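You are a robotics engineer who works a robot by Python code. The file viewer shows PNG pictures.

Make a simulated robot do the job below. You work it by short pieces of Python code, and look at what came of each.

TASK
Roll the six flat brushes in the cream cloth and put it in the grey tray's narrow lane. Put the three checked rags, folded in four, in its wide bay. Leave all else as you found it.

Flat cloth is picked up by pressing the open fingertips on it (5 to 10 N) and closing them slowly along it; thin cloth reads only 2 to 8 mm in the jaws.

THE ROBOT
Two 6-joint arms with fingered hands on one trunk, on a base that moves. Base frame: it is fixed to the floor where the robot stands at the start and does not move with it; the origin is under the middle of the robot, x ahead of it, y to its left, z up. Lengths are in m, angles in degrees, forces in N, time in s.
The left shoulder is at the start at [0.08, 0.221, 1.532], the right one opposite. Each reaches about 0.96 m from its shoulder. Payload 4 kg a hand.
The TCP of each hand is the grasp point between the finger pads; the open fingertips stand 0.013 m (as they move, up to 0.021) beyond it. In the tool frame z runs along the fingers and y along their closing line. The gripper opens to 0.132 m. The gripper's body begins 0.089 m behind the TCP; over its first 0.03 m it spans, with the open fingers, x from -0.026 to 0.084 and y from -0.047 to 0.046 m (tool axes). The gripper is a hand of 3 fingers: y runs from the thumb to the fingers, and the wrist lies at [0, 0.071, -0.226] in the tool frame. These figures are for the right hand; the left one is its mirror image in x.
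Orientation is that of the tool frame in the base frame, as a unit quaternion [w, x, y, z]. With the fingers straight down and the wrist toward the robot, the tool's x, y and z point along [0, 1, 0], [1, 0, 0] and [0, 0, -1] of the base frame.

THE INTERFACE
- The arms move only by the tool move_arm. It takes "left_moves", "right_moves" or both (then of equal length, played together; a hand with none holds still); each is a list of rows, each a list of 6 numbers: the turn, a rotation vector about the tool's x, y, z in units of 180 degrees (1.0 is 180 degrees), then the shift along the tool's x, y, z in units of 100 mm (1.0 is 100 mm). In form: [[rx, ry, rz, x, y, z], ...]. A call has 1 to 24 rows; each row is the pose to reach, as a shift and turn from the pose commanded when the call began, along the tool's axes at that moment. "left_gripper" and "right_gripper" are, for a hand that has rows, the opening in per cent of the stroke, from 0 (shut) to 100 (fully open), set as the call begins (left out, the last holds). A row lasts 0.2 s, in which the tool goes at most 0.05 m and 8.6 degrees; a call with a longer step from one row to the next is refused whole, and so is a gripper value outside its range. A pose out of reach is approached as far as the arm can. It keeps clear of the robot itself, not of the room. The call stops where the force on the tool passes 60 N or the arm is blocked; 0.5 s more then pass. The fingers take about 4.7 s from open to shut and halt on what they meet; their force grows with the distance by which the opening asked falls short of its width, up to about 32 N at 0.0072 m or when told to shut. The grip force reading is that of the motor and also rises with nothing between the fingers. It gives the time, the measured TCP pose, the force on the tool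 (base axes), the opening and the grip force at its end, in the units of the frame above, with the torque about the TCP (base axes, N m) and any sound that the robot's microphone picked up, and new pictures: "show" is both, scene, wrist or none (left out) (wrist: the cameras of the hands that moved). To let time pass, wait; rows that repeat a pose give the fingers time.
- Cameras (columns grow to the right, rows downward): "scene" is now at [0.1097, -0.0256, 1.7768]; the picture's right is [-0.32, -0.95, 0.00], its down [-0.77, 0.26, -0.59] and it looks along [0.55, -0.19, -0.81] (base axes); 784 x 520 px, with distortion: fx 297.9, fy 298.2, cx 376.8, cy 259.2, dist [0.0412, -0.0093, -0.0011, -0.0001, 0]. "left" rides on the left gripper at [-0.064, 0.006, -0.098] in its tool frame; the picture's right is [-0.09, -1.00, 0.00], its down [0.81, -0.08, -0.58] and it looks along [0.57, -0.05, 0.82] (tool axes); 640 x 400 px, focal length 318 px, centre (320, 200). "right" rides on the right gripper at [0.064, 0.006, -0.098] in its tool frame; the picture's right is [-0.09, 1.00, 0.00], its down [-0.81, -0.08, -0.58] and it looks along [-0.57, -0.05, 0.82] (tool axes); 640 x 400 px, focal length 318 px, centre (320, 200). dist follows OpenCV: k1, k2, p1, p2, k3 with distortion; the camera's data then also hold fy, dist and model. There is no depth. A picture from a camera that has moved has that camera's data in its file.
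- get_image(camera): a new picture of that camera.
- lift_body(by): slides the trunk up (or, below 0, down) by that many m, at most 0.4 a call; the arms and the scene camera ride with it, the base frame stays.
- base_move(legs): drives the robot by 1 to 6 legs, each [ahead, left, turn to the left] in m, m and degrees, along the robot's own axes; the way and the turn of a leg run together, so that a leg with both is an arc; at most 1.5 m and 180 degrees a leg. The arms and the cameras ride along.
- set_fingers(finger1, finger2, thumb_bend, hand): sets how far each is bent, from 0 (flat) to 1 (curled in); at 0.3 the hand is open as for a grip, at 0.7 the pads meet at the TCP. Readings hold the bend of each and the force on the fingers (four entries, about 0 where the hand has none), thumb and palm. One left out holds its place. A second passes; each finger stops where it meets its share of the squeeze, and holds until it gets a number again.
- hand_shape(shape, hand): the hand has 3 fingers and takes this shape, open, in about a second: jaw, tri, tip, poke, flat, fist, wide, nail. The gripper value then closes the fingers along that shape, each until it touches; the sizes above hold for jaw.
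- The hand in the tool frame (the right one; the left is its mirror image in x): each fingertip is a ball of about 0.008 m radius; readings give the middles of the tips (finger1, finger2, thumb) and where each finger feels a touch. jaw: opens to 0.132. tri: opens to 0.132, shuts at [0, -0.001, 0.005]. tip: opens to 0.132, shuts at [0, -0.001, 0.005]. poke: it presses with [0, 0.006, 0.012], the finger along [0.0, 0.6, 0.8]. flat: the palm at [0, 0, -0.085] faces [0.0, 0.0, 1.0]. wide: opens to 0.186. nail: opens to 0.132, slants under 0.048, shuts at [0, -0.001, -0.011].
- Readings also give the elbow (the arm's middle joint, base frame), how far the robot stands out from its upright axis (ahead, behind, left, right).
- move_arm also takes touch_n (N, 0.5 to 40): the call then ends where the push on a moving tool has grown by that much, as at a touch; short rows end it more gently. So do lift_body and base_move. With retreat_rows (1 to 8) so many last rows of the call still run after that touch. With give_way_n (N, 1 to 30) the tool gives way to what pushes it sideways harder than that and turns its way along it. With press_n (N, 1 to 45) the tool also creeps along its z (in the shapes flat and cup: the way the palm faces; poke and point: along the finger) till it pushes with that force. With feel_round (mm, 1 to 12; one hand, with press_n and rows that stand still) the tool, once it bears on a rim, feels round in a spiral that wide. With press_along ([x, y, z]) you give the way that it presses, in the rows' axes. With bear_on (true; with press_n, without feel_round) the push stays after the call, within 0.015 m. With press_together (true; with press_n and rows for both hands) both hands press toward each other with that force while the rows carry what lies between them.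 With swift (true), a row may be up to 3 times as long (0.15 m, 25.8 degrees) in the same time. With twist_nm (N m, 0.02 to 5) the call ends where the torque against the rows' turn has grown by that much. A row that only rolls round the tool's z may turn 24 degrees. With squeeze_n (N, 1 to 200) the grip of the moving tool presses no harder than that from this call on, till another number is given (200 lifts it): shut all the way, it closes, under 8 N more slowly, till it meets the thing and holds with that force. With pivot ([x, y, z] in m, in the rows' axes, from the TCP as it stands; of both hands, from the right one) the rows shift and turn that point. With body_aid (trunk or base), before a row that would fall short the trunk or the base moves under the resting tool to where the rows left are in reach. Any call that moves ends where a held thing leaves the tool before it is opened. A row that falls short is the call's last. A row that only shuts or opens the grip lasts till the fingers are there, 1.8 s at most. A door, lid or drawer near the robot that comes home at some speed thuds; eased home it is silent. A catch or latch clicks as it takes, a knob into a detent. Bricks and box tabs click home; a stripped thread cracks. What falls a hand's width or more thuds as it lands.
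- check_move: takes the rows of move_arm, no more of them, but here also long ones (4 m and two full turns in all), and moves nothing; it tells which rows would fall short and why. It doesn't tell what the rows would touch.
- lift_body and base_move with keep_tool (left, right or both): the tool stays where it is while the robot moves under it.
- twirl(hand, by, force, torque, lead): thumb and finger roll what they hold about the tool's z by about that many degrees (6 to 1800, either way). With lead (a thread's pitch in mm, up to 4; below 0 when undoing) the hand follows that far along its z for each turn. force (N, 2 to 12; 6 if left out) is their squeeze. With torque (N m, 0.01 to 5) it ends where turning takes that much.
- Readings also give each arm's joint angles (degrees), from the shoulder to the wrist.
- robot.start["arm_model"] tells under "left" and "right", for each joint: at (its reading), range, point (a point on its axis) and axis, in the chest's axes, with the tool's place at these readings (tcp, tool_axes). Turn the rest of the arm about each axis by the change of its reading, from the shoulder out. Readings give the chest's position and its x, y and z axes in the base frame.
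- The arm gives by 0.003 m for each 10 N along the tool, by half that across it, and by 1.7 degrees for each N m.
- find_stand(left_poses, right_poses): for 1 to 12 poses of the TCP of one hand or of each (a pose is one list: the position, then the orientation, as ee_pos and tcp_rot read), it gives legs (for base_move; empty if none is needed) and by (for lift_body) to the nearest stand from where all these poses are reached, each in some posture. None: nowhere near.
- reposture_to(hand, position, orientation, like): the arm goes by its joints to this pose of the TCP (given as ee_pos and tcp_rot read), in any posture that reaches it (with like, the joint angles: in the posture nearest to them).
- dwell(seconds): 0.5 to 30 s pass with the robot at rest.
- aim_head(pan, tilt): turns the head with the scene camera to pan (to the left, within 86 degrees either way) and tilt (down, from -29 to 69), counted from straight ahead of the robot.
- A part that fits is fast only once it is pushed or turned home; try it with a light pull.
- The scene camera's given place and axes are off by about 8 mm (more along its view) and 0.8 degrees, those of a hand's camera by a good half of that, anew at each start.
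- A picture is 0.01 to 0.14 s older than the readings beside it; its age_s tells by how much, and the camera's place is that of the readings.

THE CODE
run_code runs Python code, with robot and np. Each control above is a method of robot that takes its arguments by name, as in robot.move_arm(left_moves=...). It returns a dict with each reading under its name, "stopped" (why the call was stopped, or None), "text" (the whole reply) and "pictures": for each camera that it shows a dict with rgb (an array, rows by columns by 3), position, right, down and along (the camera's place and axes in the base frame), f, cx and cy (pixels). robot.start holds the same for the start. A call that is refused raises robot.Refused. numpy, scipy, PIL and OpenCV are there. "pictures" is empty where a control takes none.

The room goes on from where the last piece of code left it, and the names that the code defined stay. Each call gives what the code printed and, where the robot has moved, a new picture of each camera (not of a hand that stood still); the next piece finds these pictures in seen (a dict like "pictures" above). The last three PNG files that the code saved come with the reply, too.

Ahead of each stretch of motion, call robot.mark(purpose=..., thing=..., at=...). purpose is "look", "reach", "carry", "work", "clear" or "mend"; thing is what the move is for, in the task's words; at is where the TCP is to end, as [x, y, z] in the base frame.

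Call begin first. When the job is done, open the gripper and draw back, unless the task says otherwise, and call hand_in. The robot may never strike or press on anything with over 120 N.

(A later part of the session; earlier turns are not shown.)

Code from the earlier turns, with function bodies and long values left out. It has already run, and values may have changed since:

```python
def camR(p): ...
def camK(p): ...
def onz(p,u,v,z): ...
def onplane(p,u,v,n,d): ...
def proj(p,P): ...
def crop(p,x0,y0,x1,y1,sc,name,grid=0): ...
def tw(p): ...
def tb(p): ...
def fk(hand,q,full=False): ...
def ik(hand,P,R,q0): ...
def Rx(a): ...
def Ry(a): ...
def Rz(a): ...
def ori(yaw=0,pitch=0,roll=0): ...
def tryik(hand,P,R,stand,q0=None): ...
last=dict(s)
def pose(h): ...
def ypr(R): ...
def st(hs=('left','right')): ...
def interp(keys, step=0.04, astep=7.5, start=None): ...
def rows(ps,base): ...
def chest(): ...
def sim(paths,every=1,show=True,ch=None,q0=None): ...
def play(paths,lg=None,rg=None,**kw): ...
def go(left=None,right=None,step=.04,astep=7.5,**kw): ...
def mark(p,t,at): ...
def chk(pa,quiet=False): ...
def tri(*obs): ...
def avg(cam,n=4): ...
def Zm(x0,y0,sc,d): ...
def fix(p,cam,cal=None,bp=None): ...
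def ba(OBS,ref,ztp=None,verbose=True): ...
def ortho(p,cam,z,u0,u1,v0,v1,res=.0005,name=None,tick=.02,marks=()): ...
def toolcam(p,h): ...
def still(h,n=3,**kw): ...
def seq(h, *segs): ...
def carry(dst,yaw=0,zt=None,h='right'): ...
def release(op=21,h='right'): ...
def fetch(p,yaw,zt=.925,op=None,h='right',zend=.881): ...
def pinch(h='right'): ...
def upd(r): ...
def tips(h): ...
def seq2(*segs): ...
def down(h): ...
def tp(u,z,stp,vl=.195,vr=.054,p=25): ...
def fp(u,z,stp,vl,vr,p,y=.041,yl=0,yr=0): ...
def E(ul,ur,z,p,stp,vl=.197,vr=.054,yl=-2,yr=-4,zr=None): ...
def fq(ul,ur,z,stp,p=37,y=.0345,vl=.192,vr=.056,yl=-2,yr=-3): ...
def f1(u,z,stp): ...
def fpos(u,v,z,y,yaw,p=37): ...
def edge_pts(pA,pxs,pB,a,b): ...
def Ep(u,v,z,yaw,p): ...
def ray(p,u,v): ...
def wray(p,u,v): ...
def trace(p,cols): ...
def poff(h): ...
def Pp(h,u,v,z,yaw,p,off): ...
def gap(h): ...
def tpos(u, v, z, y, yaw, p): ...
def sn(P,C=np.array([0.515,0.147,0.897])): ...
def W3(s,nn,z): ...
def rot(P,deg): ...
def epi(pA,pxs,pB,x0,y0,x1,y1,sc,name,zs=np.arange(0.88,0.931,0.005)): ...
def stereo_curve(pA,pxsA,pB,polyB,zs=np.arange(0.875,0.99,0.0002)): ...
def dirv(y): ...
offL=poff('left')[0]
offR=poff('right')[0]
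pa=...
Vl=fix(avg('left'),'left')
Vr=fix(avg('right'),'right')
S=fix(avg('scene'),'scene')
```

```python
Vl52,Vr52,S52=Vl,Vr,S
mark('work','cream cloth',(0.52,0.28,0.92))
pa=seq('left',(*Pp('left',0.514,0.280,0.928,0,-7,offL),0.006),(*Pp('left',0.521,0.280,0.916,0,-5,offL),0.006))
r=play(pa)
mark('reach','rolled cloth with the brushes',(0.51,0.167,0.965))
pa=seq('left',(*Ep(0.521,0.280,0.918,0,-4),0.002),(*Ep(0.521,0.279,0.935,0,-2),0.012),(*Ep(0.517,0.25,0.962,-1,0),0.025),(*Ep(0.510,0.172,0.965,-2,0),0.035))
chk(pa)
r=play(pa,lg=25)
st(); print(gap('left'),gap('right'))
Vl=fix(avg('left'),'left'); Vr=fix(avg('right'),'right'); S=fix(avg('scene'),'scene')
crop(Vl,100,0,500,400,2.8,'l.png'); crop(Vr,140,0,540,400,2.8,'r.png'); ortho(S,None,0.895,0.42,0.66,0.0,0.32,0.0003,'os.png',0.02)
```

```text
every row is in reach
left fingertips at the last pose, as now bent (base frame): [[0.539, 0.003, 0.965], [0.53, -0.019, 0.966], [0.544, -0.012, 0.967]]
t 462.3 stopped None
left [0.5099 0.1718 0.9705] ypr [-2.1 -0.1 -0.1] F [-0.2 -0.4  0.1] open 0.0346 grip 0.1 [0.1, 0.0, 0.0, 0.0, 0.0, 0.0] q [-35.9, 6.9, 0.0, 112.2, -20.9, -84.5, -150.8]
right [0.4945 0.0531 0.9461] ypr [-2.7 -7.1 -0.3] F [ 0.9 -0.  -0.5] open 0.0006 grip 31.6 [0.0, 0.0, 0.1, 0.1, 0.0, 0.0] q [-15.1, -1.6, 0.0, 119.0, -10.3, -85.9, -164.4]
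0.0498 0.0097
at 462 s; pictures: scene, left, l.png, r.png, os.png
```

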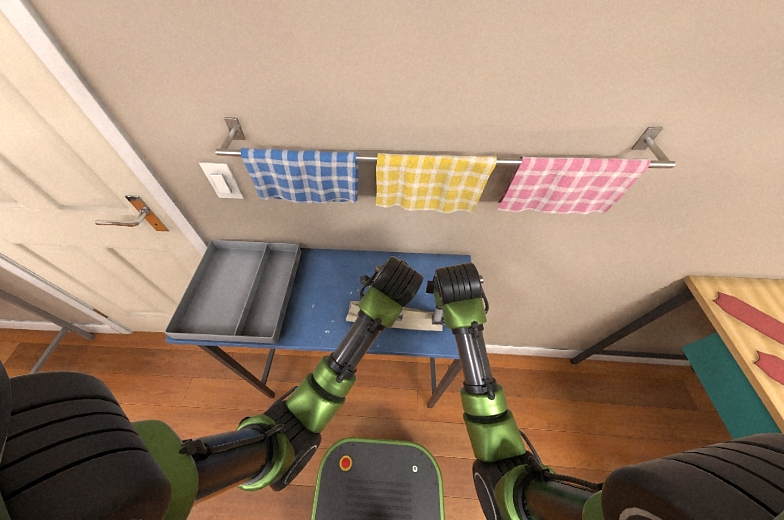

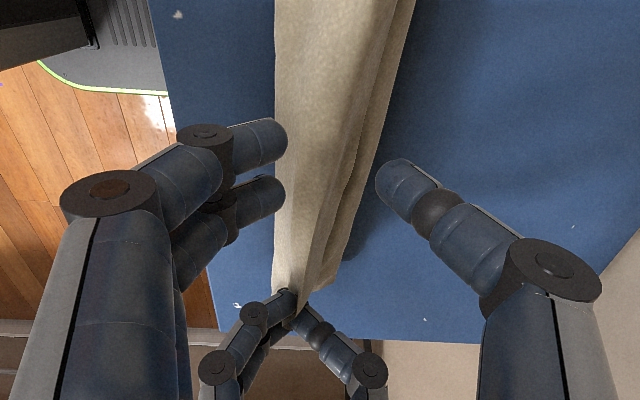

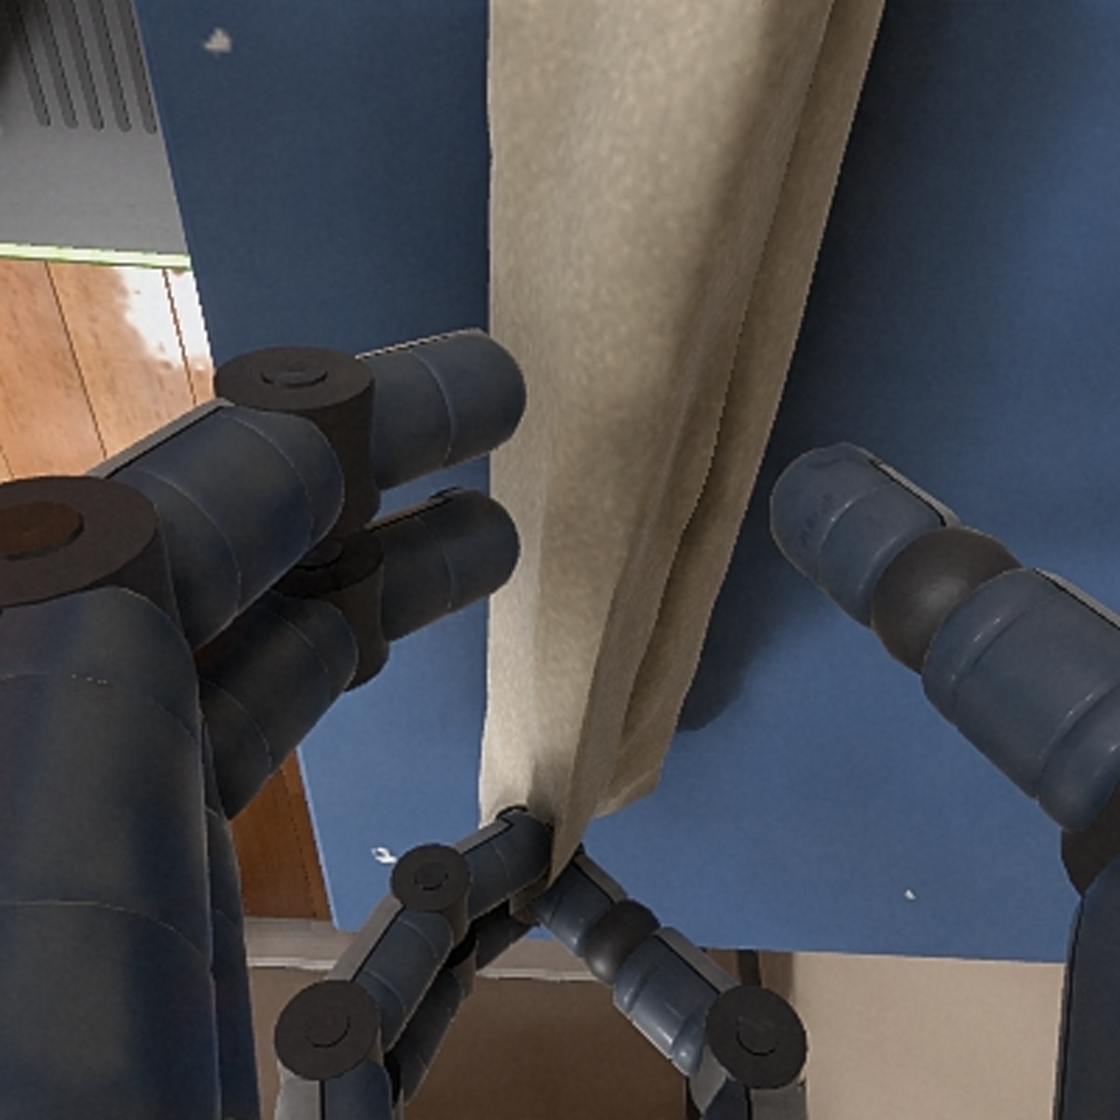

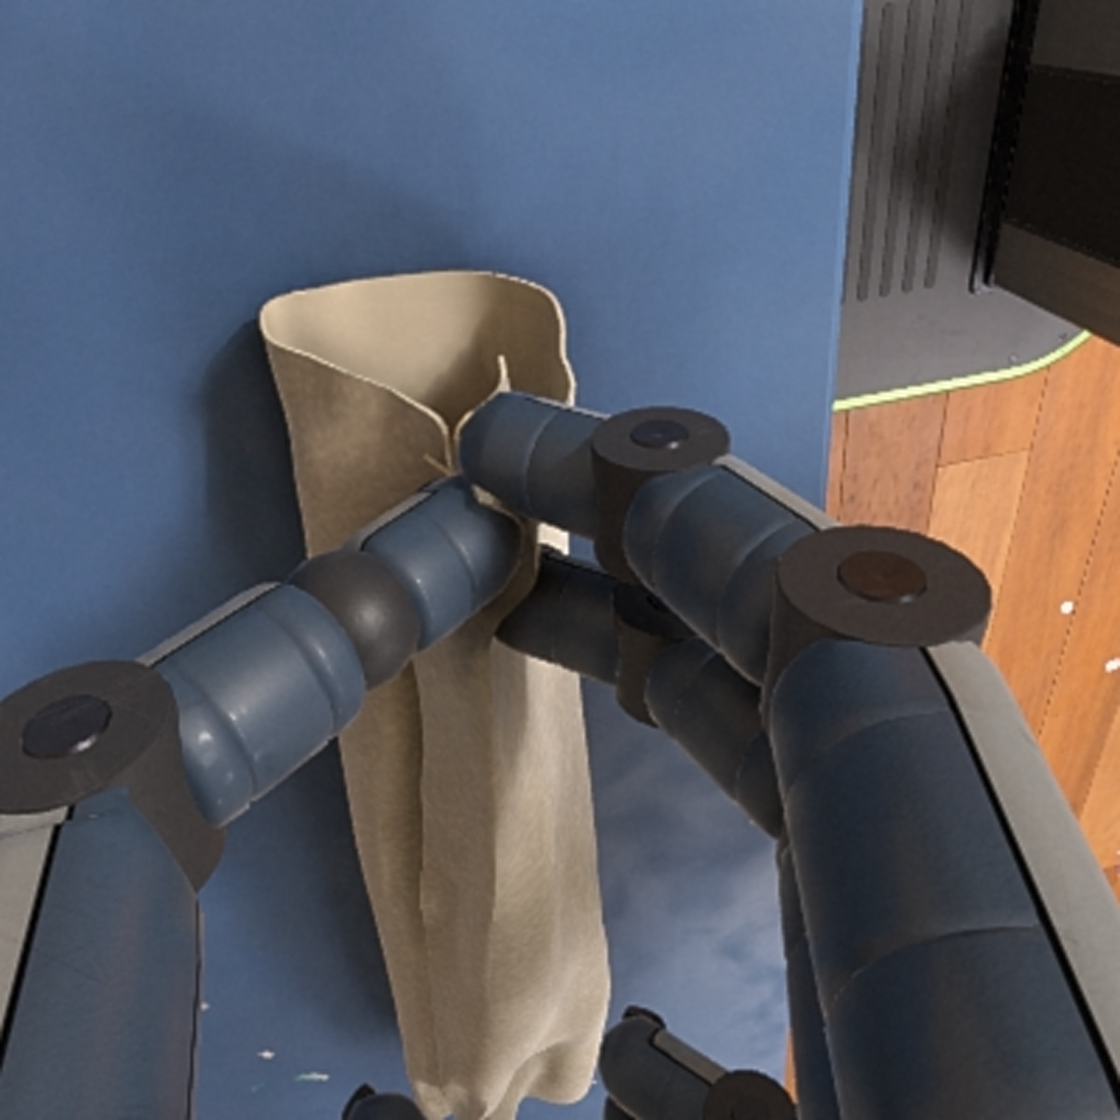

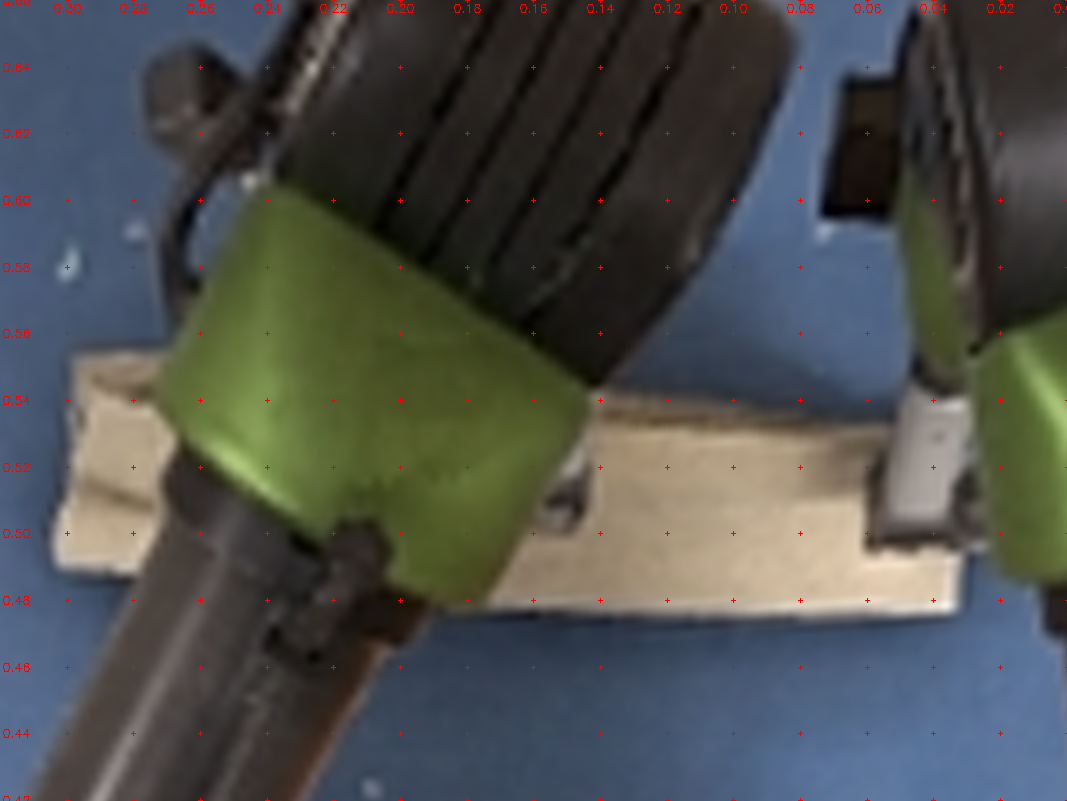

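```python
import inspect
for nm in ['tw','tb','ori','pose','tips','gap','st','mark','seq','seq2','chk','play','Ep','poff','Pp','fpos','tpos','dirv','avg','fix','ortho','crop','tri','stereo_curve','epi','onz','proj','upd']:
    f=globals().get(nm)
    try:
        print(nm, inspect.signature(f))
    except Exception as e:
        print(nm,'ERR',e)
st()
Vl=fix(avg('left'),'left'); Vr=fix(avg('right'),'right'); S=fix(avg('scene'),'scene')
from PIL import Image
Image.fromarray(Vl['rgb'].astype(np.uint8)).resize((1280,800)).save('vl.png')
Image.fromarray(Vr['rgb'].astype(np.uint8)).resize((1280,800)).save('vr.png')
Image.fromarray(S['rgb'].astype(np.uint8)).resize((1568,1040)).save('s.png')
```

```text
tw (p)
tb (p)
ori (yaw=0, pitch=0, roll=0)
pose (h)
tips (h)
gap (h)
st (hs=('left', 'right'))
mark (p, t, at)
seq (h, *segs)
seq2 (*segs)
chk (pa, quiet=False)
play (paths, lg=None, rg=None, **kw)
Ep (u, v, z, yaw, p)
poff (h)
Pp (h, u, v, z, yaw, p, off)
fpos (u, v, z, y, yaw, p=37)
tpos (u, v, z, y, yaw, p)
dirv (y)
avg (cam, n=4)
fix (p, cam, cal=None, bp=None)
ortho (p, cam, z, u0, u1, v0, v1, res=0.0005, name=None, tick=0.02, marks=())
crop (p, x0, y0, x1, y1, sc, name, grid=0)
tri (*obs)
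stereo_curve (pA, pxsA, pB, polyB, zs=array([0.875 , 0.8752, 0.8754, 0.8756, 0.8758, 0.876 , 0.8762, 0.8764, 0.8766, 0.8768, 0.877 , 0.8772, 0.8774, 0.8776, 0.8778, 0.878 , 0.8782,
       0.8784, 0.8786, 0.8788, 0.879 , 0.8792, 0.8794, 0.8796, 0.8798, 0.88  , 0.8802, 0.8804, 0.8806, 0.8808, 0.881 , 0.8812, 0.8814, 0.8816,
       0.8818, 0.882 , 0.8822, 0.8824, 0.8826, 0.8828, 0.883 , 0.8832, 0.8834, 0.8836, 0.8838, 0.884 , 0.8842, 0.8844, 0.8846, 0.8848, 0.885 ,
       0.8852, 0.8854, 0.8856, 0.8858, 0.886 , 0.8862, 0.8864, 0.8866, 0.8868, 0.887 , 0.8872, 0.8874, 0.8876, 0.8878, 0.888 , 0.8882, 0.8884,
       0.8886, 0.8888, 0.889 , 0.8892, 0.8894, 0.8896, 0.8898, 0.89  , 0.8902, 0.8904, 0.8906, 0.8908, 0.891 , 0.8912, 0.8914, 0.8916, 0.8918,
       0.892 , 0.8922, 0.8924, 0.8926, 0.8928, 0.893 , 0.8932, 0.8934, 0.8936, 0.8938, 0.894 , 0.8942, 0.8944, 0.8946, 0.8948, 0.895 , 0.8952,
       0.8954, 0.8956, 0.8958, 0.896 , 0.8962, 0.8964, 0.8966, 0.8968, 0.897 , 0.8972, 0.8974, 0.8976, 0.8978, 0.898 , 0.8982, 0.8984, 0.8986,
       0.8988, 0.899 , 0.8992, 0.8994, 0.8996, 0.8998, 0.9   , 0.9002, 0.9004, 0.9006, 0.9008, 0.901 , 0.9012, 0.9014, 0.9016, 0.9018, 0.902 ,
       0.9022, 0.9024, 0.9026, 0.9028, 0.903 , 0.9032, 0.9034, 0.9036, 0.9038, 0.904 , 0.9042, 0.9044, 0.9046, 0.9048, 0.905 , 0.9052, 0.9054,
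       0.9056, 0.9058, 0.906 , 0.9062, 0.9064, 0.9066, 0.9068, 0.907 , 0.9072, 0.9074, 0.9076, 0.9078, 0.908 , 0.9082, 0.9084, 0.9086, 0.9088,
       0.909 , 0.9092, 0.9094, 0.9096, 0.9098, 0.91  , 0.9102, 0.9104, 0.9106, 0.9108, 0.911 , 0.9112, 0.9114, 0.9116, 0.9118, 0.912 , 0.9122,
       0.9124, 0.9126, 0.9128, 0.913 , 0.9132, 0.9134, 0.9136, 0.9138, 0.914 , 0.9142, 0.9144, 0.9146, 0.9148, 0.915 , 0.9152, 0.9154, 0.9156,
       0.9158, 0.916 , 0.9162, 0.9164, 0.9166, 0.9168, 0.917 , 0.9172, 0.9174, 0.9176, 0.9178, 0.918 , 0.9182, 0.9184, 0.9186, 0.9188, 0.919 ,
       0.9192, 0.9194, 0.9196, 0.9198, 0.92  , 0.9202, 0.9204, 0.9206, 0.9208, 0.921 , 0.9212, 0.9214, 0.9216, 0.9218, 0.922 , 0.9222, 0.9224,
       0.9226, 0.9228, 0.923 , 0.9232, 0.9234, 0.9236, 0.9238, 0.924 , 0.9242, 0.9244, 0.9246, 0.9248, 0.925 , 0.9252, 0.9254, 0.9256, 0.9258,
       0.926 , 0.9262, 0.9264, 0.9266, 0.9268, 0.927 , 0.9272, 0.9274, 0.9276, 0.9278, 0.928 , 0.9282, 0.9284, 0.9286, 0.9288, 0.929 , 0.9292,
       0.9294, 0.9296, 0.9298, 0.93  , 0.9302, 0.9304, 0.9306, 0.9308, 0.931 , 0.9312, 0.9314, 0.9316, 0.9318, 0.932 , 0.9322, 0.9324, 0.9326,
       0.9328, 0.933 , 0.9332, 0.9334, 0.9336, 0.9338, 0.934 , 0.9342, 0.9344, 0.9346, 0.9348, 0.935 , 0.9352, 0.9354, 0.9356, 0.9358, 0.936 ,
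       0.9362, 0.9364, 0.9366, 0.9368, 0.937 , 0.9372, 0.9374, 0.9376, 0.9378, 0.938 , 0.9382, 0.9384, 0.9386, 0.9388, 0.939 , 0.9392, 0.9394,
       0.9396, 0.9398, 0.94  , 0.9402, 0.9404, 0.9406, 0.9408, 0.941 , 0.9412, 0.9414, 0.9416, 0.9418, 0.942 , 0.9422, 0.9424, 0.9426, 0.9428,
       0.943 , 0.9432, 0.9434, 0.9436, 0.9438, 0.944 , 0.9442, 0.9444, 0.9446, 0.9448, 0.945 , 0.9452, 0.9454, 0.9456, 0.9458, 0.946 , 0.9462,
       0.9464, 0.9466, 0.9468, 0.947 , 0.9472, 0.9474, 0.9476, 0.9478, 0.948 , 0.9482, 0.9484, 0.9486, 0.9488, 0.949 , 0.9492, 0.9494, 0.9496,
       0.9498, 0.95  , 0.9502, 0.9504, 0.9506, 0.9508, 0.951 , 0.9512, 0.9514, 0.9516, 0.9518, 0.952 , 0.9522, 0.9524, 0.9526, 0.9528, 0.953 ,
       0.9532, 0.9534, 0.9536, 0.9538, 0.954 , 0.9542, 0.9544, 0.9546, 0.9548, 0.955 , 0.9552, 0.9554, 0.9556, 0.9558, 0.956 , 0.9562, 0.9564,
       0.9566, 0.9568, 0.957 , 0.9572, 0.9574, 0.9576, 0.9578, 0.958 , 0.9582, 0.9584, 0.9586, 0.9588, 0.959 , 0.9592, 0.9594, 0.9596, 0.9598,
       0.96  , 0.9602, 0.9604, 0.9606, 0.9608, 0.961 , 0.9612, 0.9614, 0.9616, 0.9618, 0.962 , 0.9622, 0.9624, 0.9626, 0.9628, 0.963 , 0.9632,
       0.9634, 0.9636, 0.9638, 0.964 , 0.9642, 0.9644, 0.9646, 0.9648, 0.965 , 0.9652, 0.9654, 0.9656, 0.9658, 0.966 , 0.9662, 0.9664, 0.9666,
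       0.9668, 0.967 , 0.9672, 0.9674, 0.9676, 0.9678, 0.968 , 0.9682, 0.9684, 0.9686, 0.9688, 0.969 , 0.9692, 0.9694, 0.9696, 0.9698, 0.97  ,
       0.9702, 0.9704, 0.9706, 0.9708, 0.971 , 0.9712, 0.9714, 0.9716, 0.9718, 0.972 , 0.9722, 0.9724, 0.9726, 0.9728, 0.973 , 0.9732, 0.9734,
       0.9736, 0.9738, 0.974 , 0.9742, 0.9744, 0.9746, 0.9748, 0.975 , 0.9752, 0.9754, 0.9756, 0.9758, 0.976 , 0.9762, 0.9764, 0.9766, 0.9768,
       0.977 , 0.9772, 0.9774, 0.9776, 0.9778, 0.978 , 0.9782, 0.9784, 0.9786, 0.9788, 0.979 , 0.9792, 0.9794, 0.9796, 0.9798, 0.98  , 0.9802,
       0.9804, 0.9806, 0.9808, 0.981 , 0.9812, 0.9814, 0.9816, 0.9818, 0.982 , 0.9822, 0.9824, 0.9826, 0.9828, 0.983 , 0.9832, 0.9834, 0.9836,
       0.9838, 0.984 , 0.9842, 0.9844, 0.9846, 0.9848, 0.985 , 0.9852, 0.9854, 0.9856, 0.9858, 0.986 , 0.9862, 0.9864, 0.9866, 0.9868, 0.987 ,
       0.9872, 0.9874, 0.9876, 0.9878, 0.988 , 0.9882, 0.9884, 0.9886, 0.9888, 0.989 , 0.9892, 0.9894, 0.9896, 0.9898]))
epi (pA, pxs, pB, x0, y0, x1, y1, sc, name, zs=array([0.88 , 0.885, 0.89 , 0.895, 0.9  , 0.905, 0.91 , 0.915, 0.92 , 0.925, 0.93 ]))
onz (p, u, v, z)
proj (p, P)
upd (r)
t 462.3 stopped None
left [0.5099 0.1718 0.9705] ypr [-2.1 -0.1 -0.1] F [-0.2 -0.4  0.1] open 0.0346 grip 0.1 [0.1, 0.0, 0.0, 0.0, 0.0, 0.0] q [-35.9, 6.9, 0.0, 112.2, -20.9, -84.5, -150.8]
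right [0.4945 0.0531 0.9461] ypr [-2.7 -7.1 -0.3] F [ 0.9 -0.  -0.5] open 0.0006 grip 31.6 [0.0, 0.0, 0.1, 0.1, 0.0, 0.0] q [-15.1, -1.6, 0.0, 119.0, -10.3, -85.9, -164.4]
at 462 s; pictures: vl.png, vr.png, s.png
```

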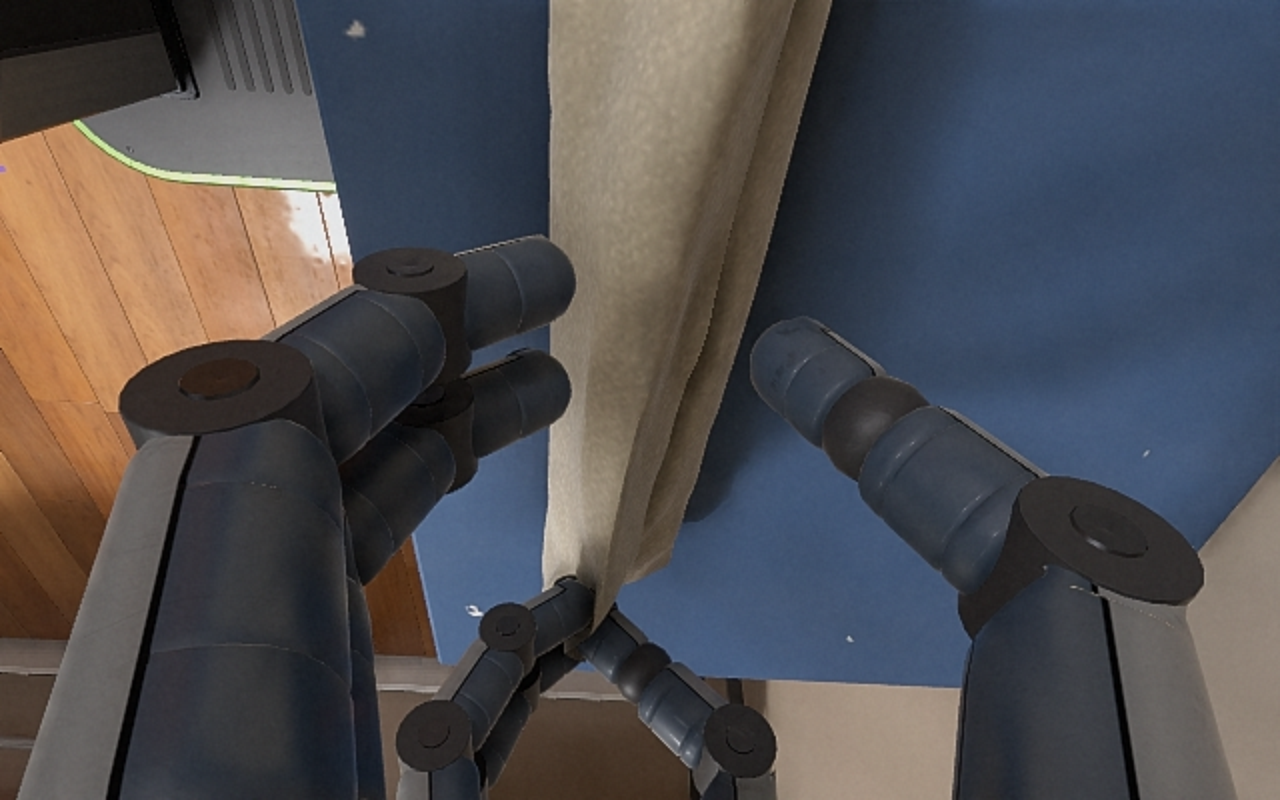

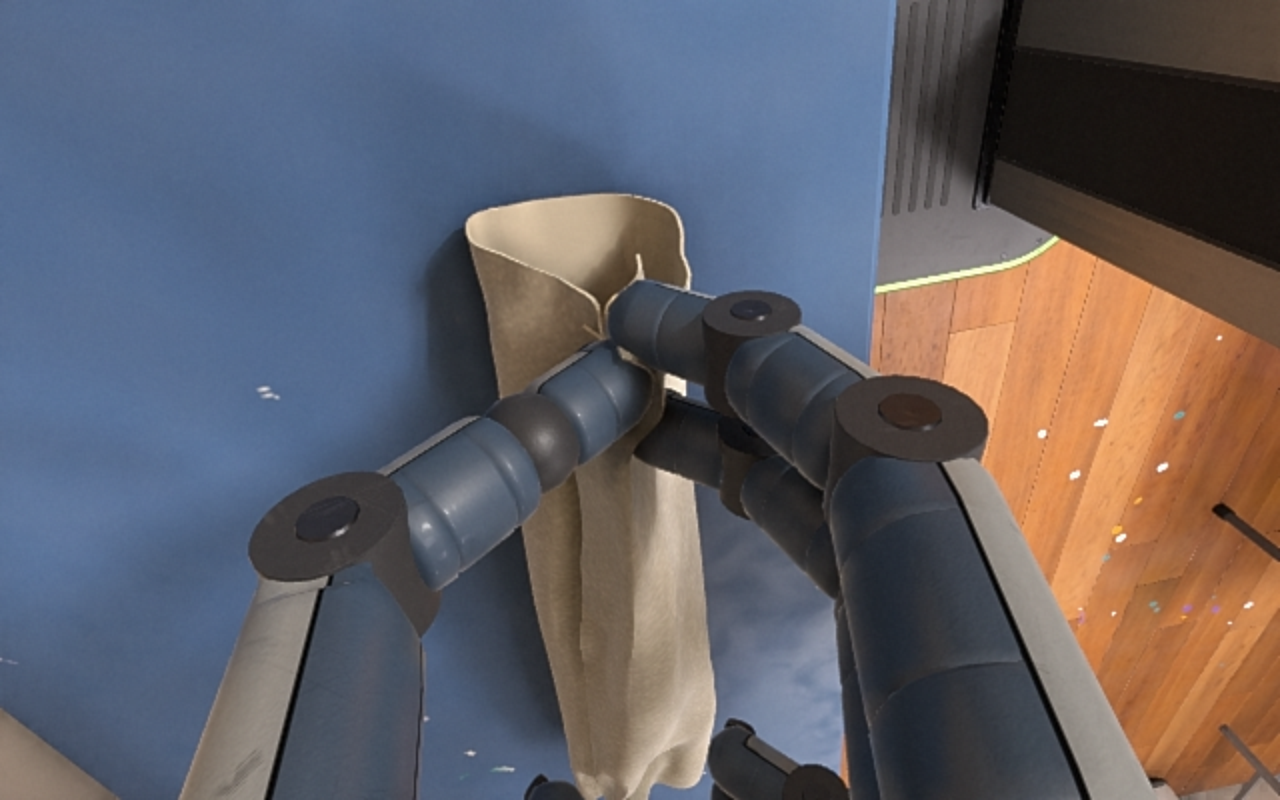

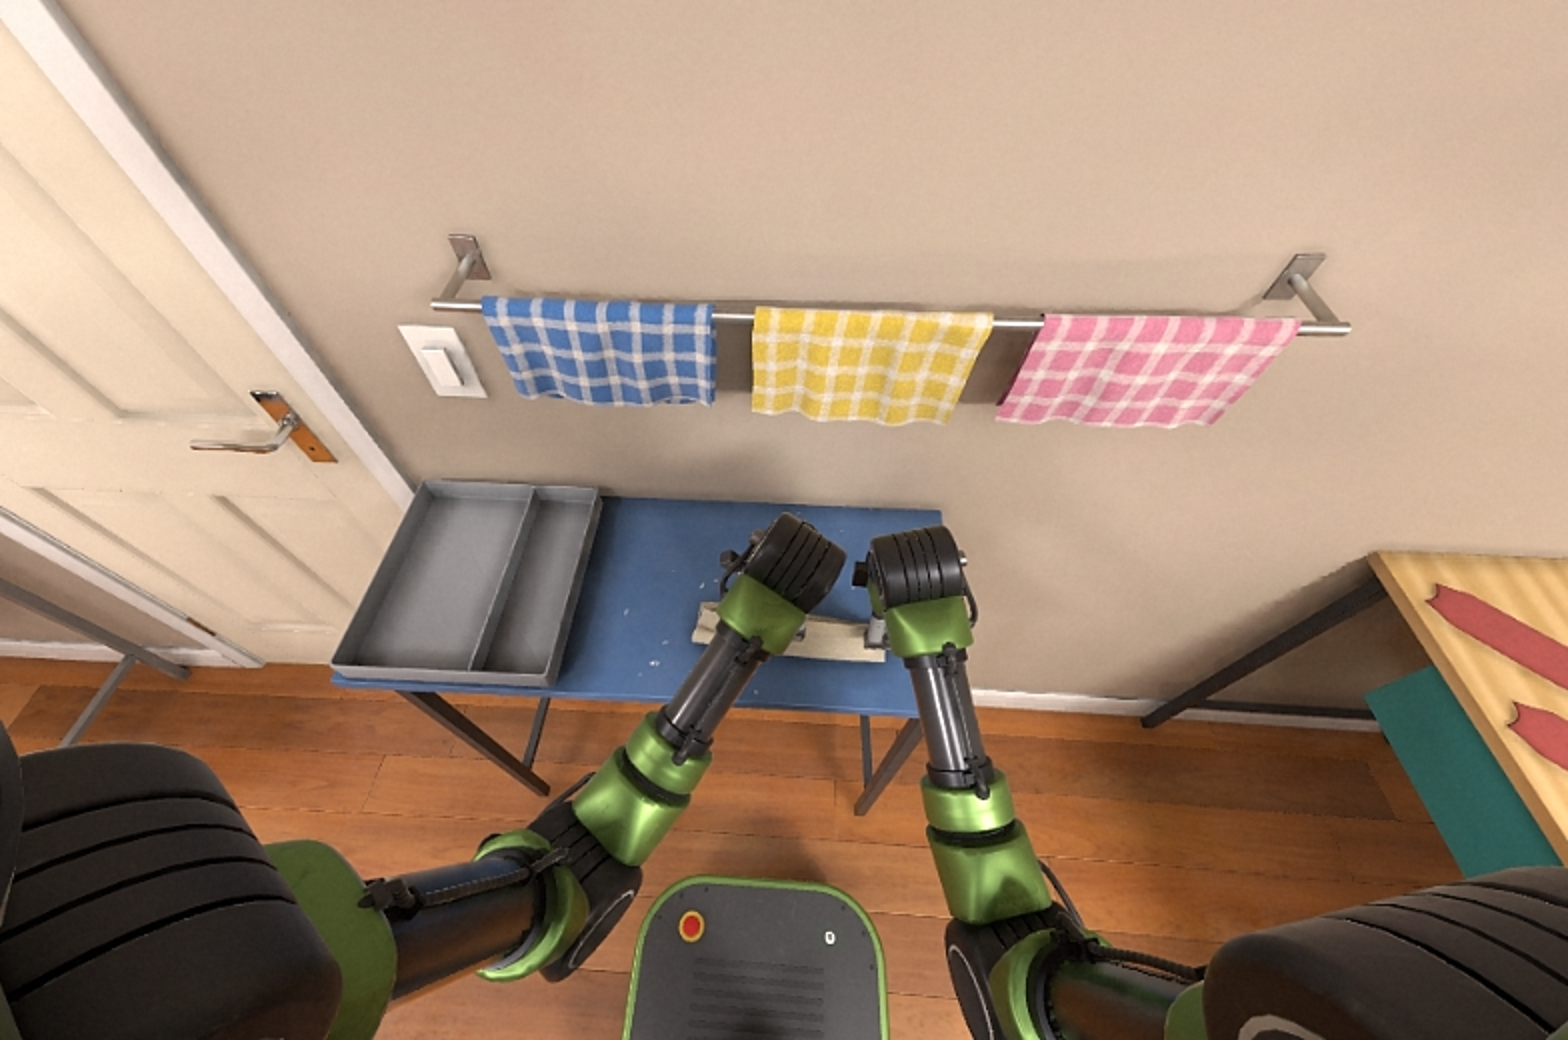

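```python
crop(Vl,240,0,440,340,4,'c1.png',grid=20)
crop(Vr,230,140,400,400,5,'c2.png',grid=20)
print(tips('left'),tips('right'))
print(tw(Vl['position']),tw(Vr['position']))
```

```text
[[0.4856 0.1838 0.9657]
 [0.486  0.1604 0.9657]
 [0.5355 0.1709 0.9664]] [[0.4891 0.0416 0.9421]
 [0.49   0.0648 0.9442]
 [0.4991 0.0523 0.9444]]
[0.5033 0.2309 1.0722] [ 0.4979 -0.0169  1.0495]
at 462 s; pictures: c1.png, c2.png
```

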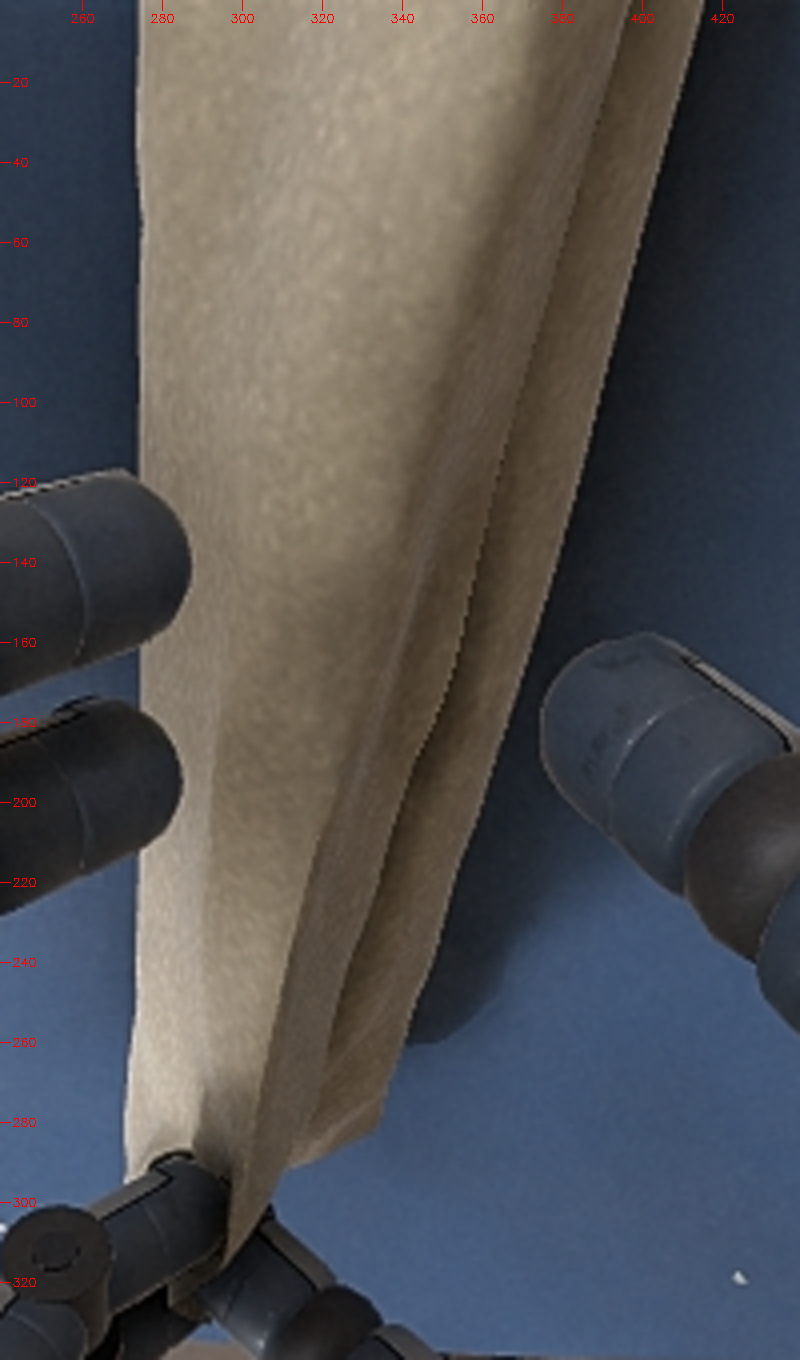

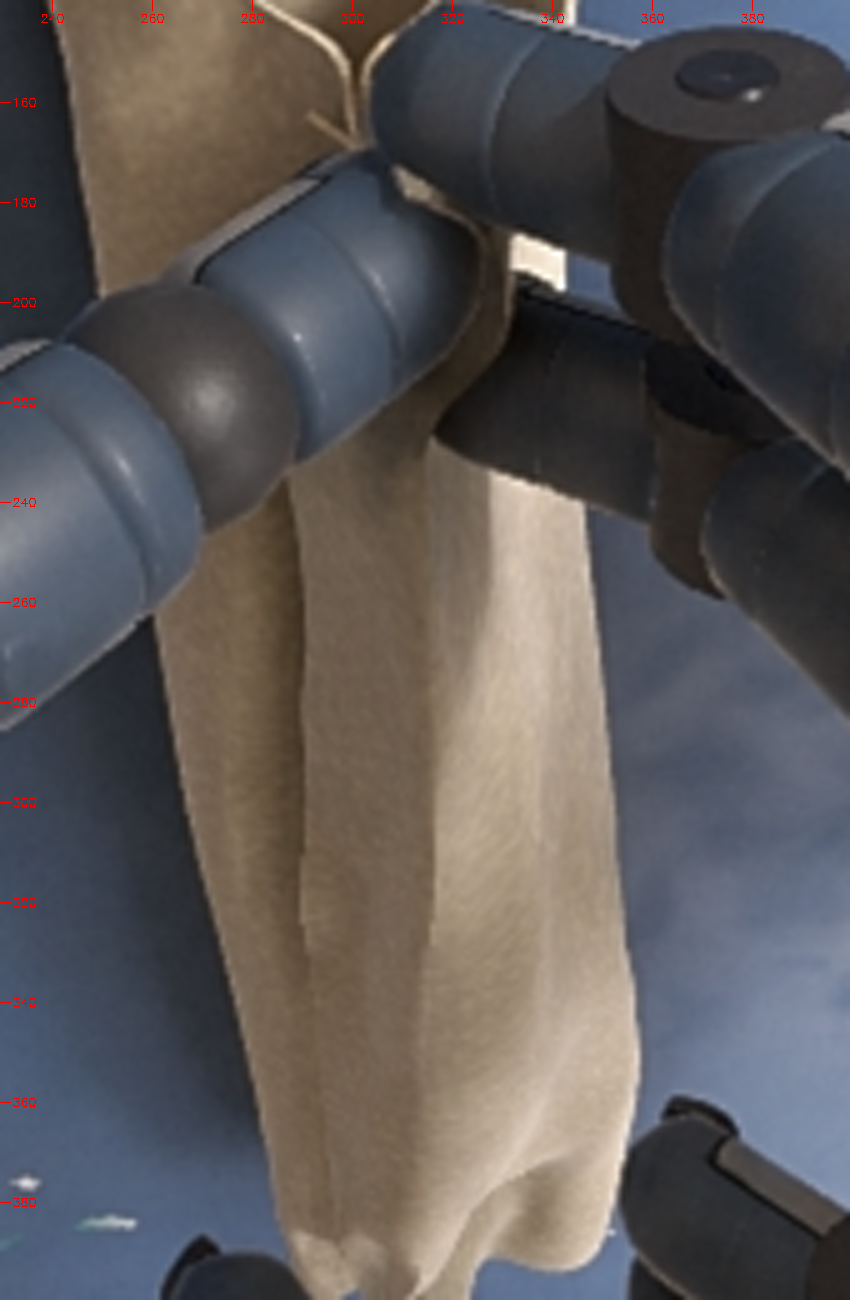

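```python
print(tri((Vl,352,172),(Vr,290.5,326)))
print(tri((Vl,343,190),(Vr,290.5,311)))
for z in (0.915,0.92,0.925,0.93,0.935,0.94):
    print(z,[np.round(tw(onz(Vl,x,y,z))[:2],4).tolist() for x,y in [(374,0),(358,55),(343,110),(332,170),(319,210),(308,250)]])
print()
for z in (0.905,0.91,0.915,0.92,0.925,0.93):
    print(z,[np.round(tw(onz(Vl,x,y,z))[:2],4).tolist() for x,y in [(396,0),(381,55),(365,110),(353,170),(337,210),(324,250)]])
print('far/near silhouettes')
for z in (0.89,0.90):
    print(z,[np.round(tw(onz(Vl,x,y,z))[:2],4).tolist() for x,y in [(414,0),(401,55),(386,110),(370,170),(274,0),(274,110),(274,170)]])
crop(S,335,285,470,345,9,'c1.png',grid=10)
```

```text
(array([0.5231, 0.1502, 0.9317]), [0.3, 0.2])
(array([0.5202, 0.1381, 0.9304]), [1.0, 1.0])
0.915 [[0.5242, 0.2237], [0.5204, 0.2021], [0.5163, 0.1761], [0.5138, 0.1411], [0.5083, 0.1122], [0.503, 0.0776]]
0.92 [[0.5235, 0.2239], [0.5198, 0.203], [0.5159, 0.1778], [0.5135, 0.144], [0.5081, 0.116], [0.503, 0.0824]]
0.925 [[0.5228, 0.2241], [0.5193, 0.2039], [0.5155, 0.1796], [0.5131, 0.1468], [0.508, 0.1198], [0.503, 0.0873]]
0.93 [[0.5222, 0.2244], [0.5187, 0.2048], [0.5151, 0.1813], [0.5128, 0.1497], [0.5078, 0.1235], [0.503, 0.0922]]
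0.935 [[0.5215, 0.2246], [0.5182, 0.2057], [0.5146, 0.1831], [0.5125, 0.1525], [0.5076, 0.1273], [0.503, 0.0971]]
0.94 [[0.5208, 0.2248], [0.5177, 0.2067], [0.5142, 0.1848], [0.5121, 0.1554], [0.5075, 0.1311], [0.503, 0.102]]

0.905 [[0.5352, 0.2239], [0.5326, 0.201], [0.5289, 0.1734], [0.5271, 0.1363], [0.5204, 0.1055], [0.5145, 0.0687]]
0.91 [[0.5343, 0.2241], [0.5317, 0.2019], [0.5281, 0.1751], [0.5264, 0.1392], [0.5199, 0.1093], [0.5142, 0.0736]]
0.915 [[0.5333, 0.2243], [0.5308, 0.2028], [0.5273, 0.1769], [0.5257, 0.142], [0.5194, 0.113], [0.5138, 0.0784]]
0.92 [[0.5324, 0.2245], [0.5299, 0.2037], [0.5266, 0.1786], [0.5249, 0.1448], [0.5189, 0.1168], [0.5135, 0.0833]]
0.925 [[0.5314, 0.2247], [0.5291, 0.2046], [0.5258, 0.1803], [0.5242, 0.1476], [0.5183, 0.1205], [0.5132, 0.0881]]
0.93 [[0.5305, 0.2249], [0.5282, 0.2055], [0.525, 0.182], [0.5235, 0.1505], [0.5178, 0.1243], [0.5128, 0.093]]
far/near silhouettes
0.89 [[0.5468, 0.2238], [0.5457, 0.199], [0.5433, 0.1691], [0.5403, 0.1287], [0.4791, 0.2193], [0.4781, 0.1645], [0.4774, 0.124]]
0.9 [[0.5444, 0.2242], [0.5434, 0.2008], [0.5411, 0.1725], [0.5383, 0.1343], [0.4804, 0.2199], [0.4795, 0.1681], [0.4788, 0.1299]]
at 462 s; pictures: c1.png
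```

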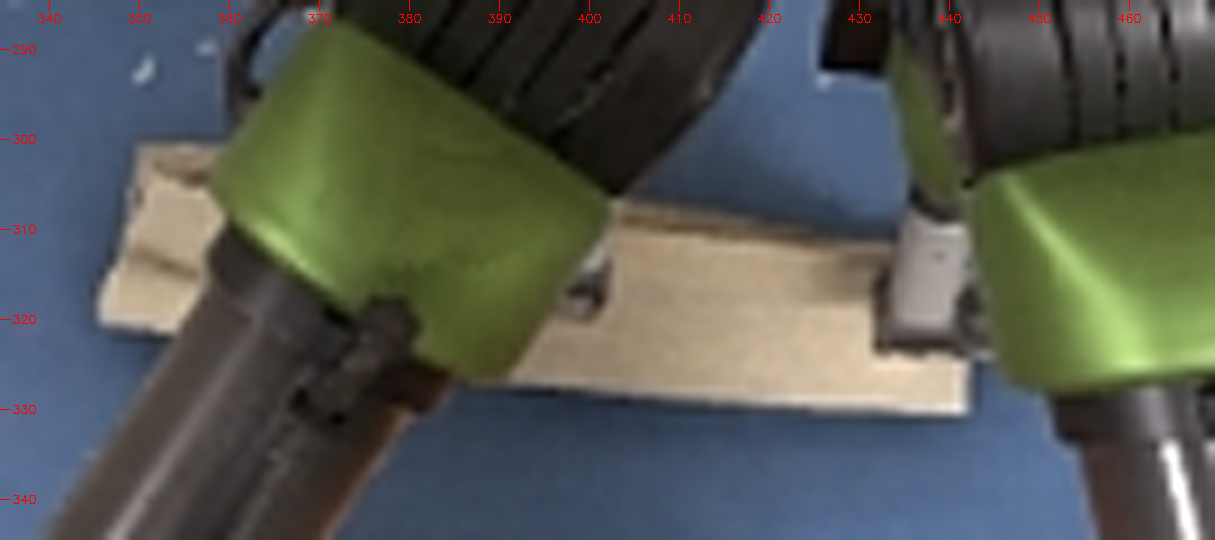

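```python
mark('reach','cream cloth roll',(0.513,0.167,0.9245))
pa=seq('left',(*Ep(0.513,0.168,0.945,-3,0),0.012),(*Ep(0.513,0.167,0.920,-3,0),0.008))
chk(pa,True)
play(pa,lg=33)
st(); print(tips('left'))
Vl=fix(avg('left'),'left'); Vr=fix(avg('right'),'right')
crop(Vl,200,0,470,400,3,'c1.png',grid=20)
crop(Vr,200,140,440,400,4,'c2.png',grid=20)
```

```text
t 464.0 stopped None
left [0.5137 0.168  0.9253] ypr [-3.1  0.2  0. ] F [ 0.2 -0.  -0.1] open 0.0438 grip 0.0 [0.0, 0.0, 0.1, 0.0, 0.1, 0.1] q [-36.0, 5.2, 0.0, 106.2, -21.0, -76.9, -148.9]
right [0.4946 0.0531 0.9461] ypr [-2.7 -7.1 -0.3] F [ 1.3  0.3 -0.7] open 0.0006 grip 32.1 [0.1, 0.0, 0.0, 0.0, 0.0, 0.0] q [-15.1, -1.6, 0.0, 119.0, -10.3, -85.9, -164.4]
[[0.4854 0.1824 0.9203]
 [0.4843 0.1573 0.9198]
 [0.5444 0.1666 0.9209]]
at 464 s; pictures: scene, left, c1.png, c2.png
```

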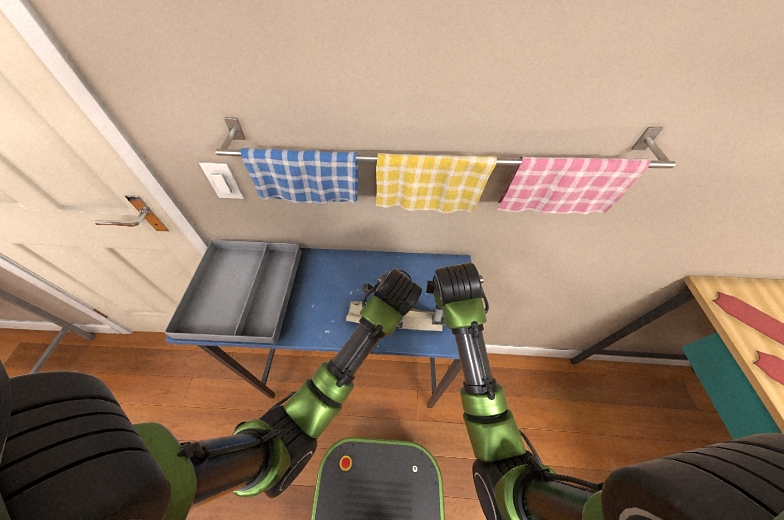

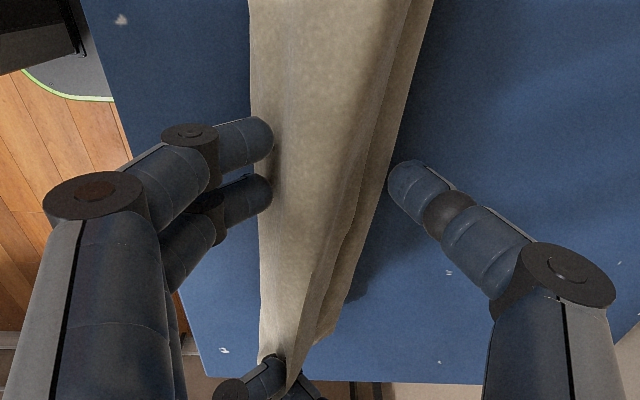

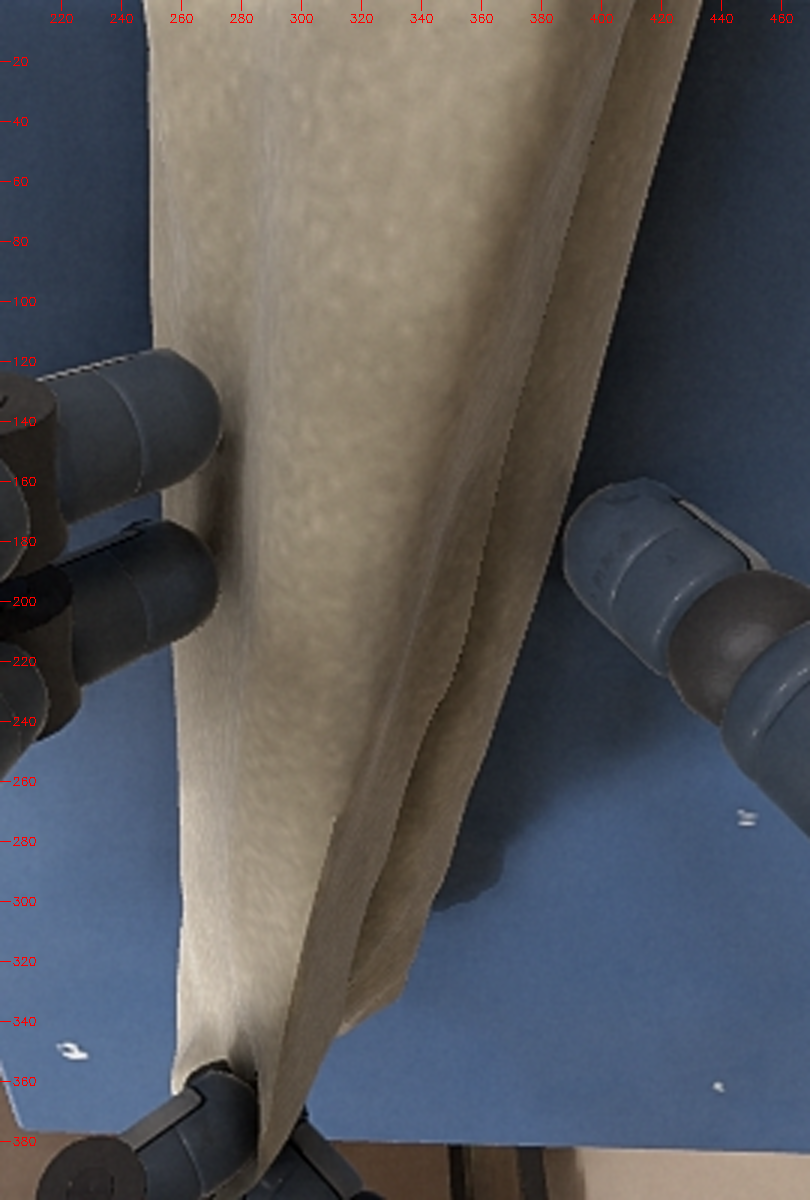

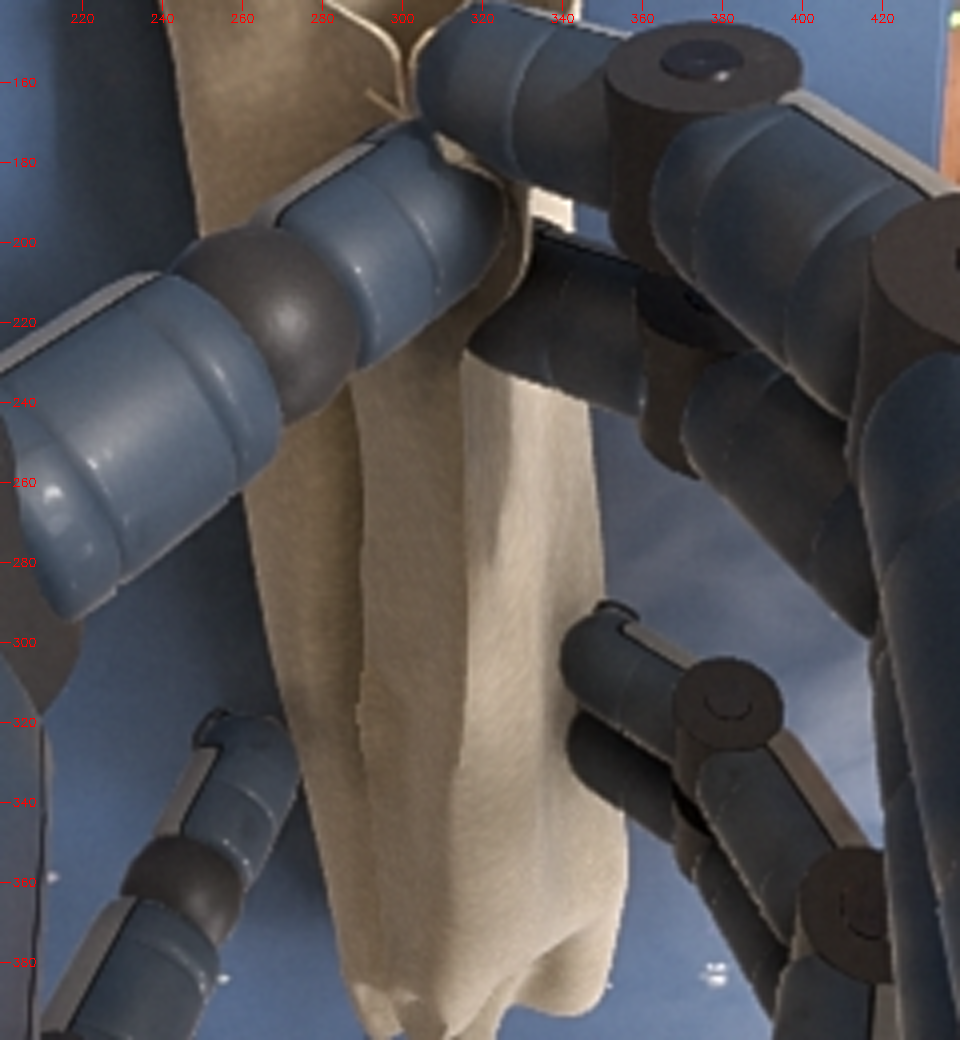

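```python
mark('reach','cream cloth roll',(0.512,0.167,0.924))
pa={'left':[Ep(0.5125,0.167,0.9195,-3,0),Ep(0.512,0.167,0.919,-3,0)]+[Ep(0.5115,0.167,0.919,-3,0)]*8}
play(pa,lg=0)
st(); print(tips('left'),gap('left'),gap('right'),last['left_touch'])
Vl=fix(avg('left'),'left'); Vr=fix(avg('right'),'right')
crop(Vl,200,0,470,400,3,'c1.png',grid=20)
crop(Vr,200,140,440,400,4,'c2.png',grid=20)
```

```text
t 466.6 stopped None
left [0.5117 0.1672 0.9254] ypr [-3.1  0.2  0. ] F [-0.7 -0.8  5.2] open 0.0013 grip 29.9 [0.1, 0.2, 0.0, 0.1, 1.2, 0.1] q [-36.2, 5.0, 0.0, 106.4, -21.1, -76.9, -148.7]
right [0.4944 0.0532 0.9463] ypr [-2.7 -7.1 -0.3] F [ 1.   0.1 -0.2] open 0.0006 grip 31.7 [0.0, 0.1, 0.0, 0.0, 0.1, 0.0] q [-15.1, -1.6, 0.0, 118.9, -10.3, -85.9, -164.4]
[[0.5049 0.1804 0.9208]
 [0.5028 0.1557 0.9198]
 [0.5204 0.1671 0.9228]] 0.0168 0.0097 [None, None, [-0.0002, -0.003, 0.0082]]
at 467 s; pictures: scene, left, c1.png, c2.png
```

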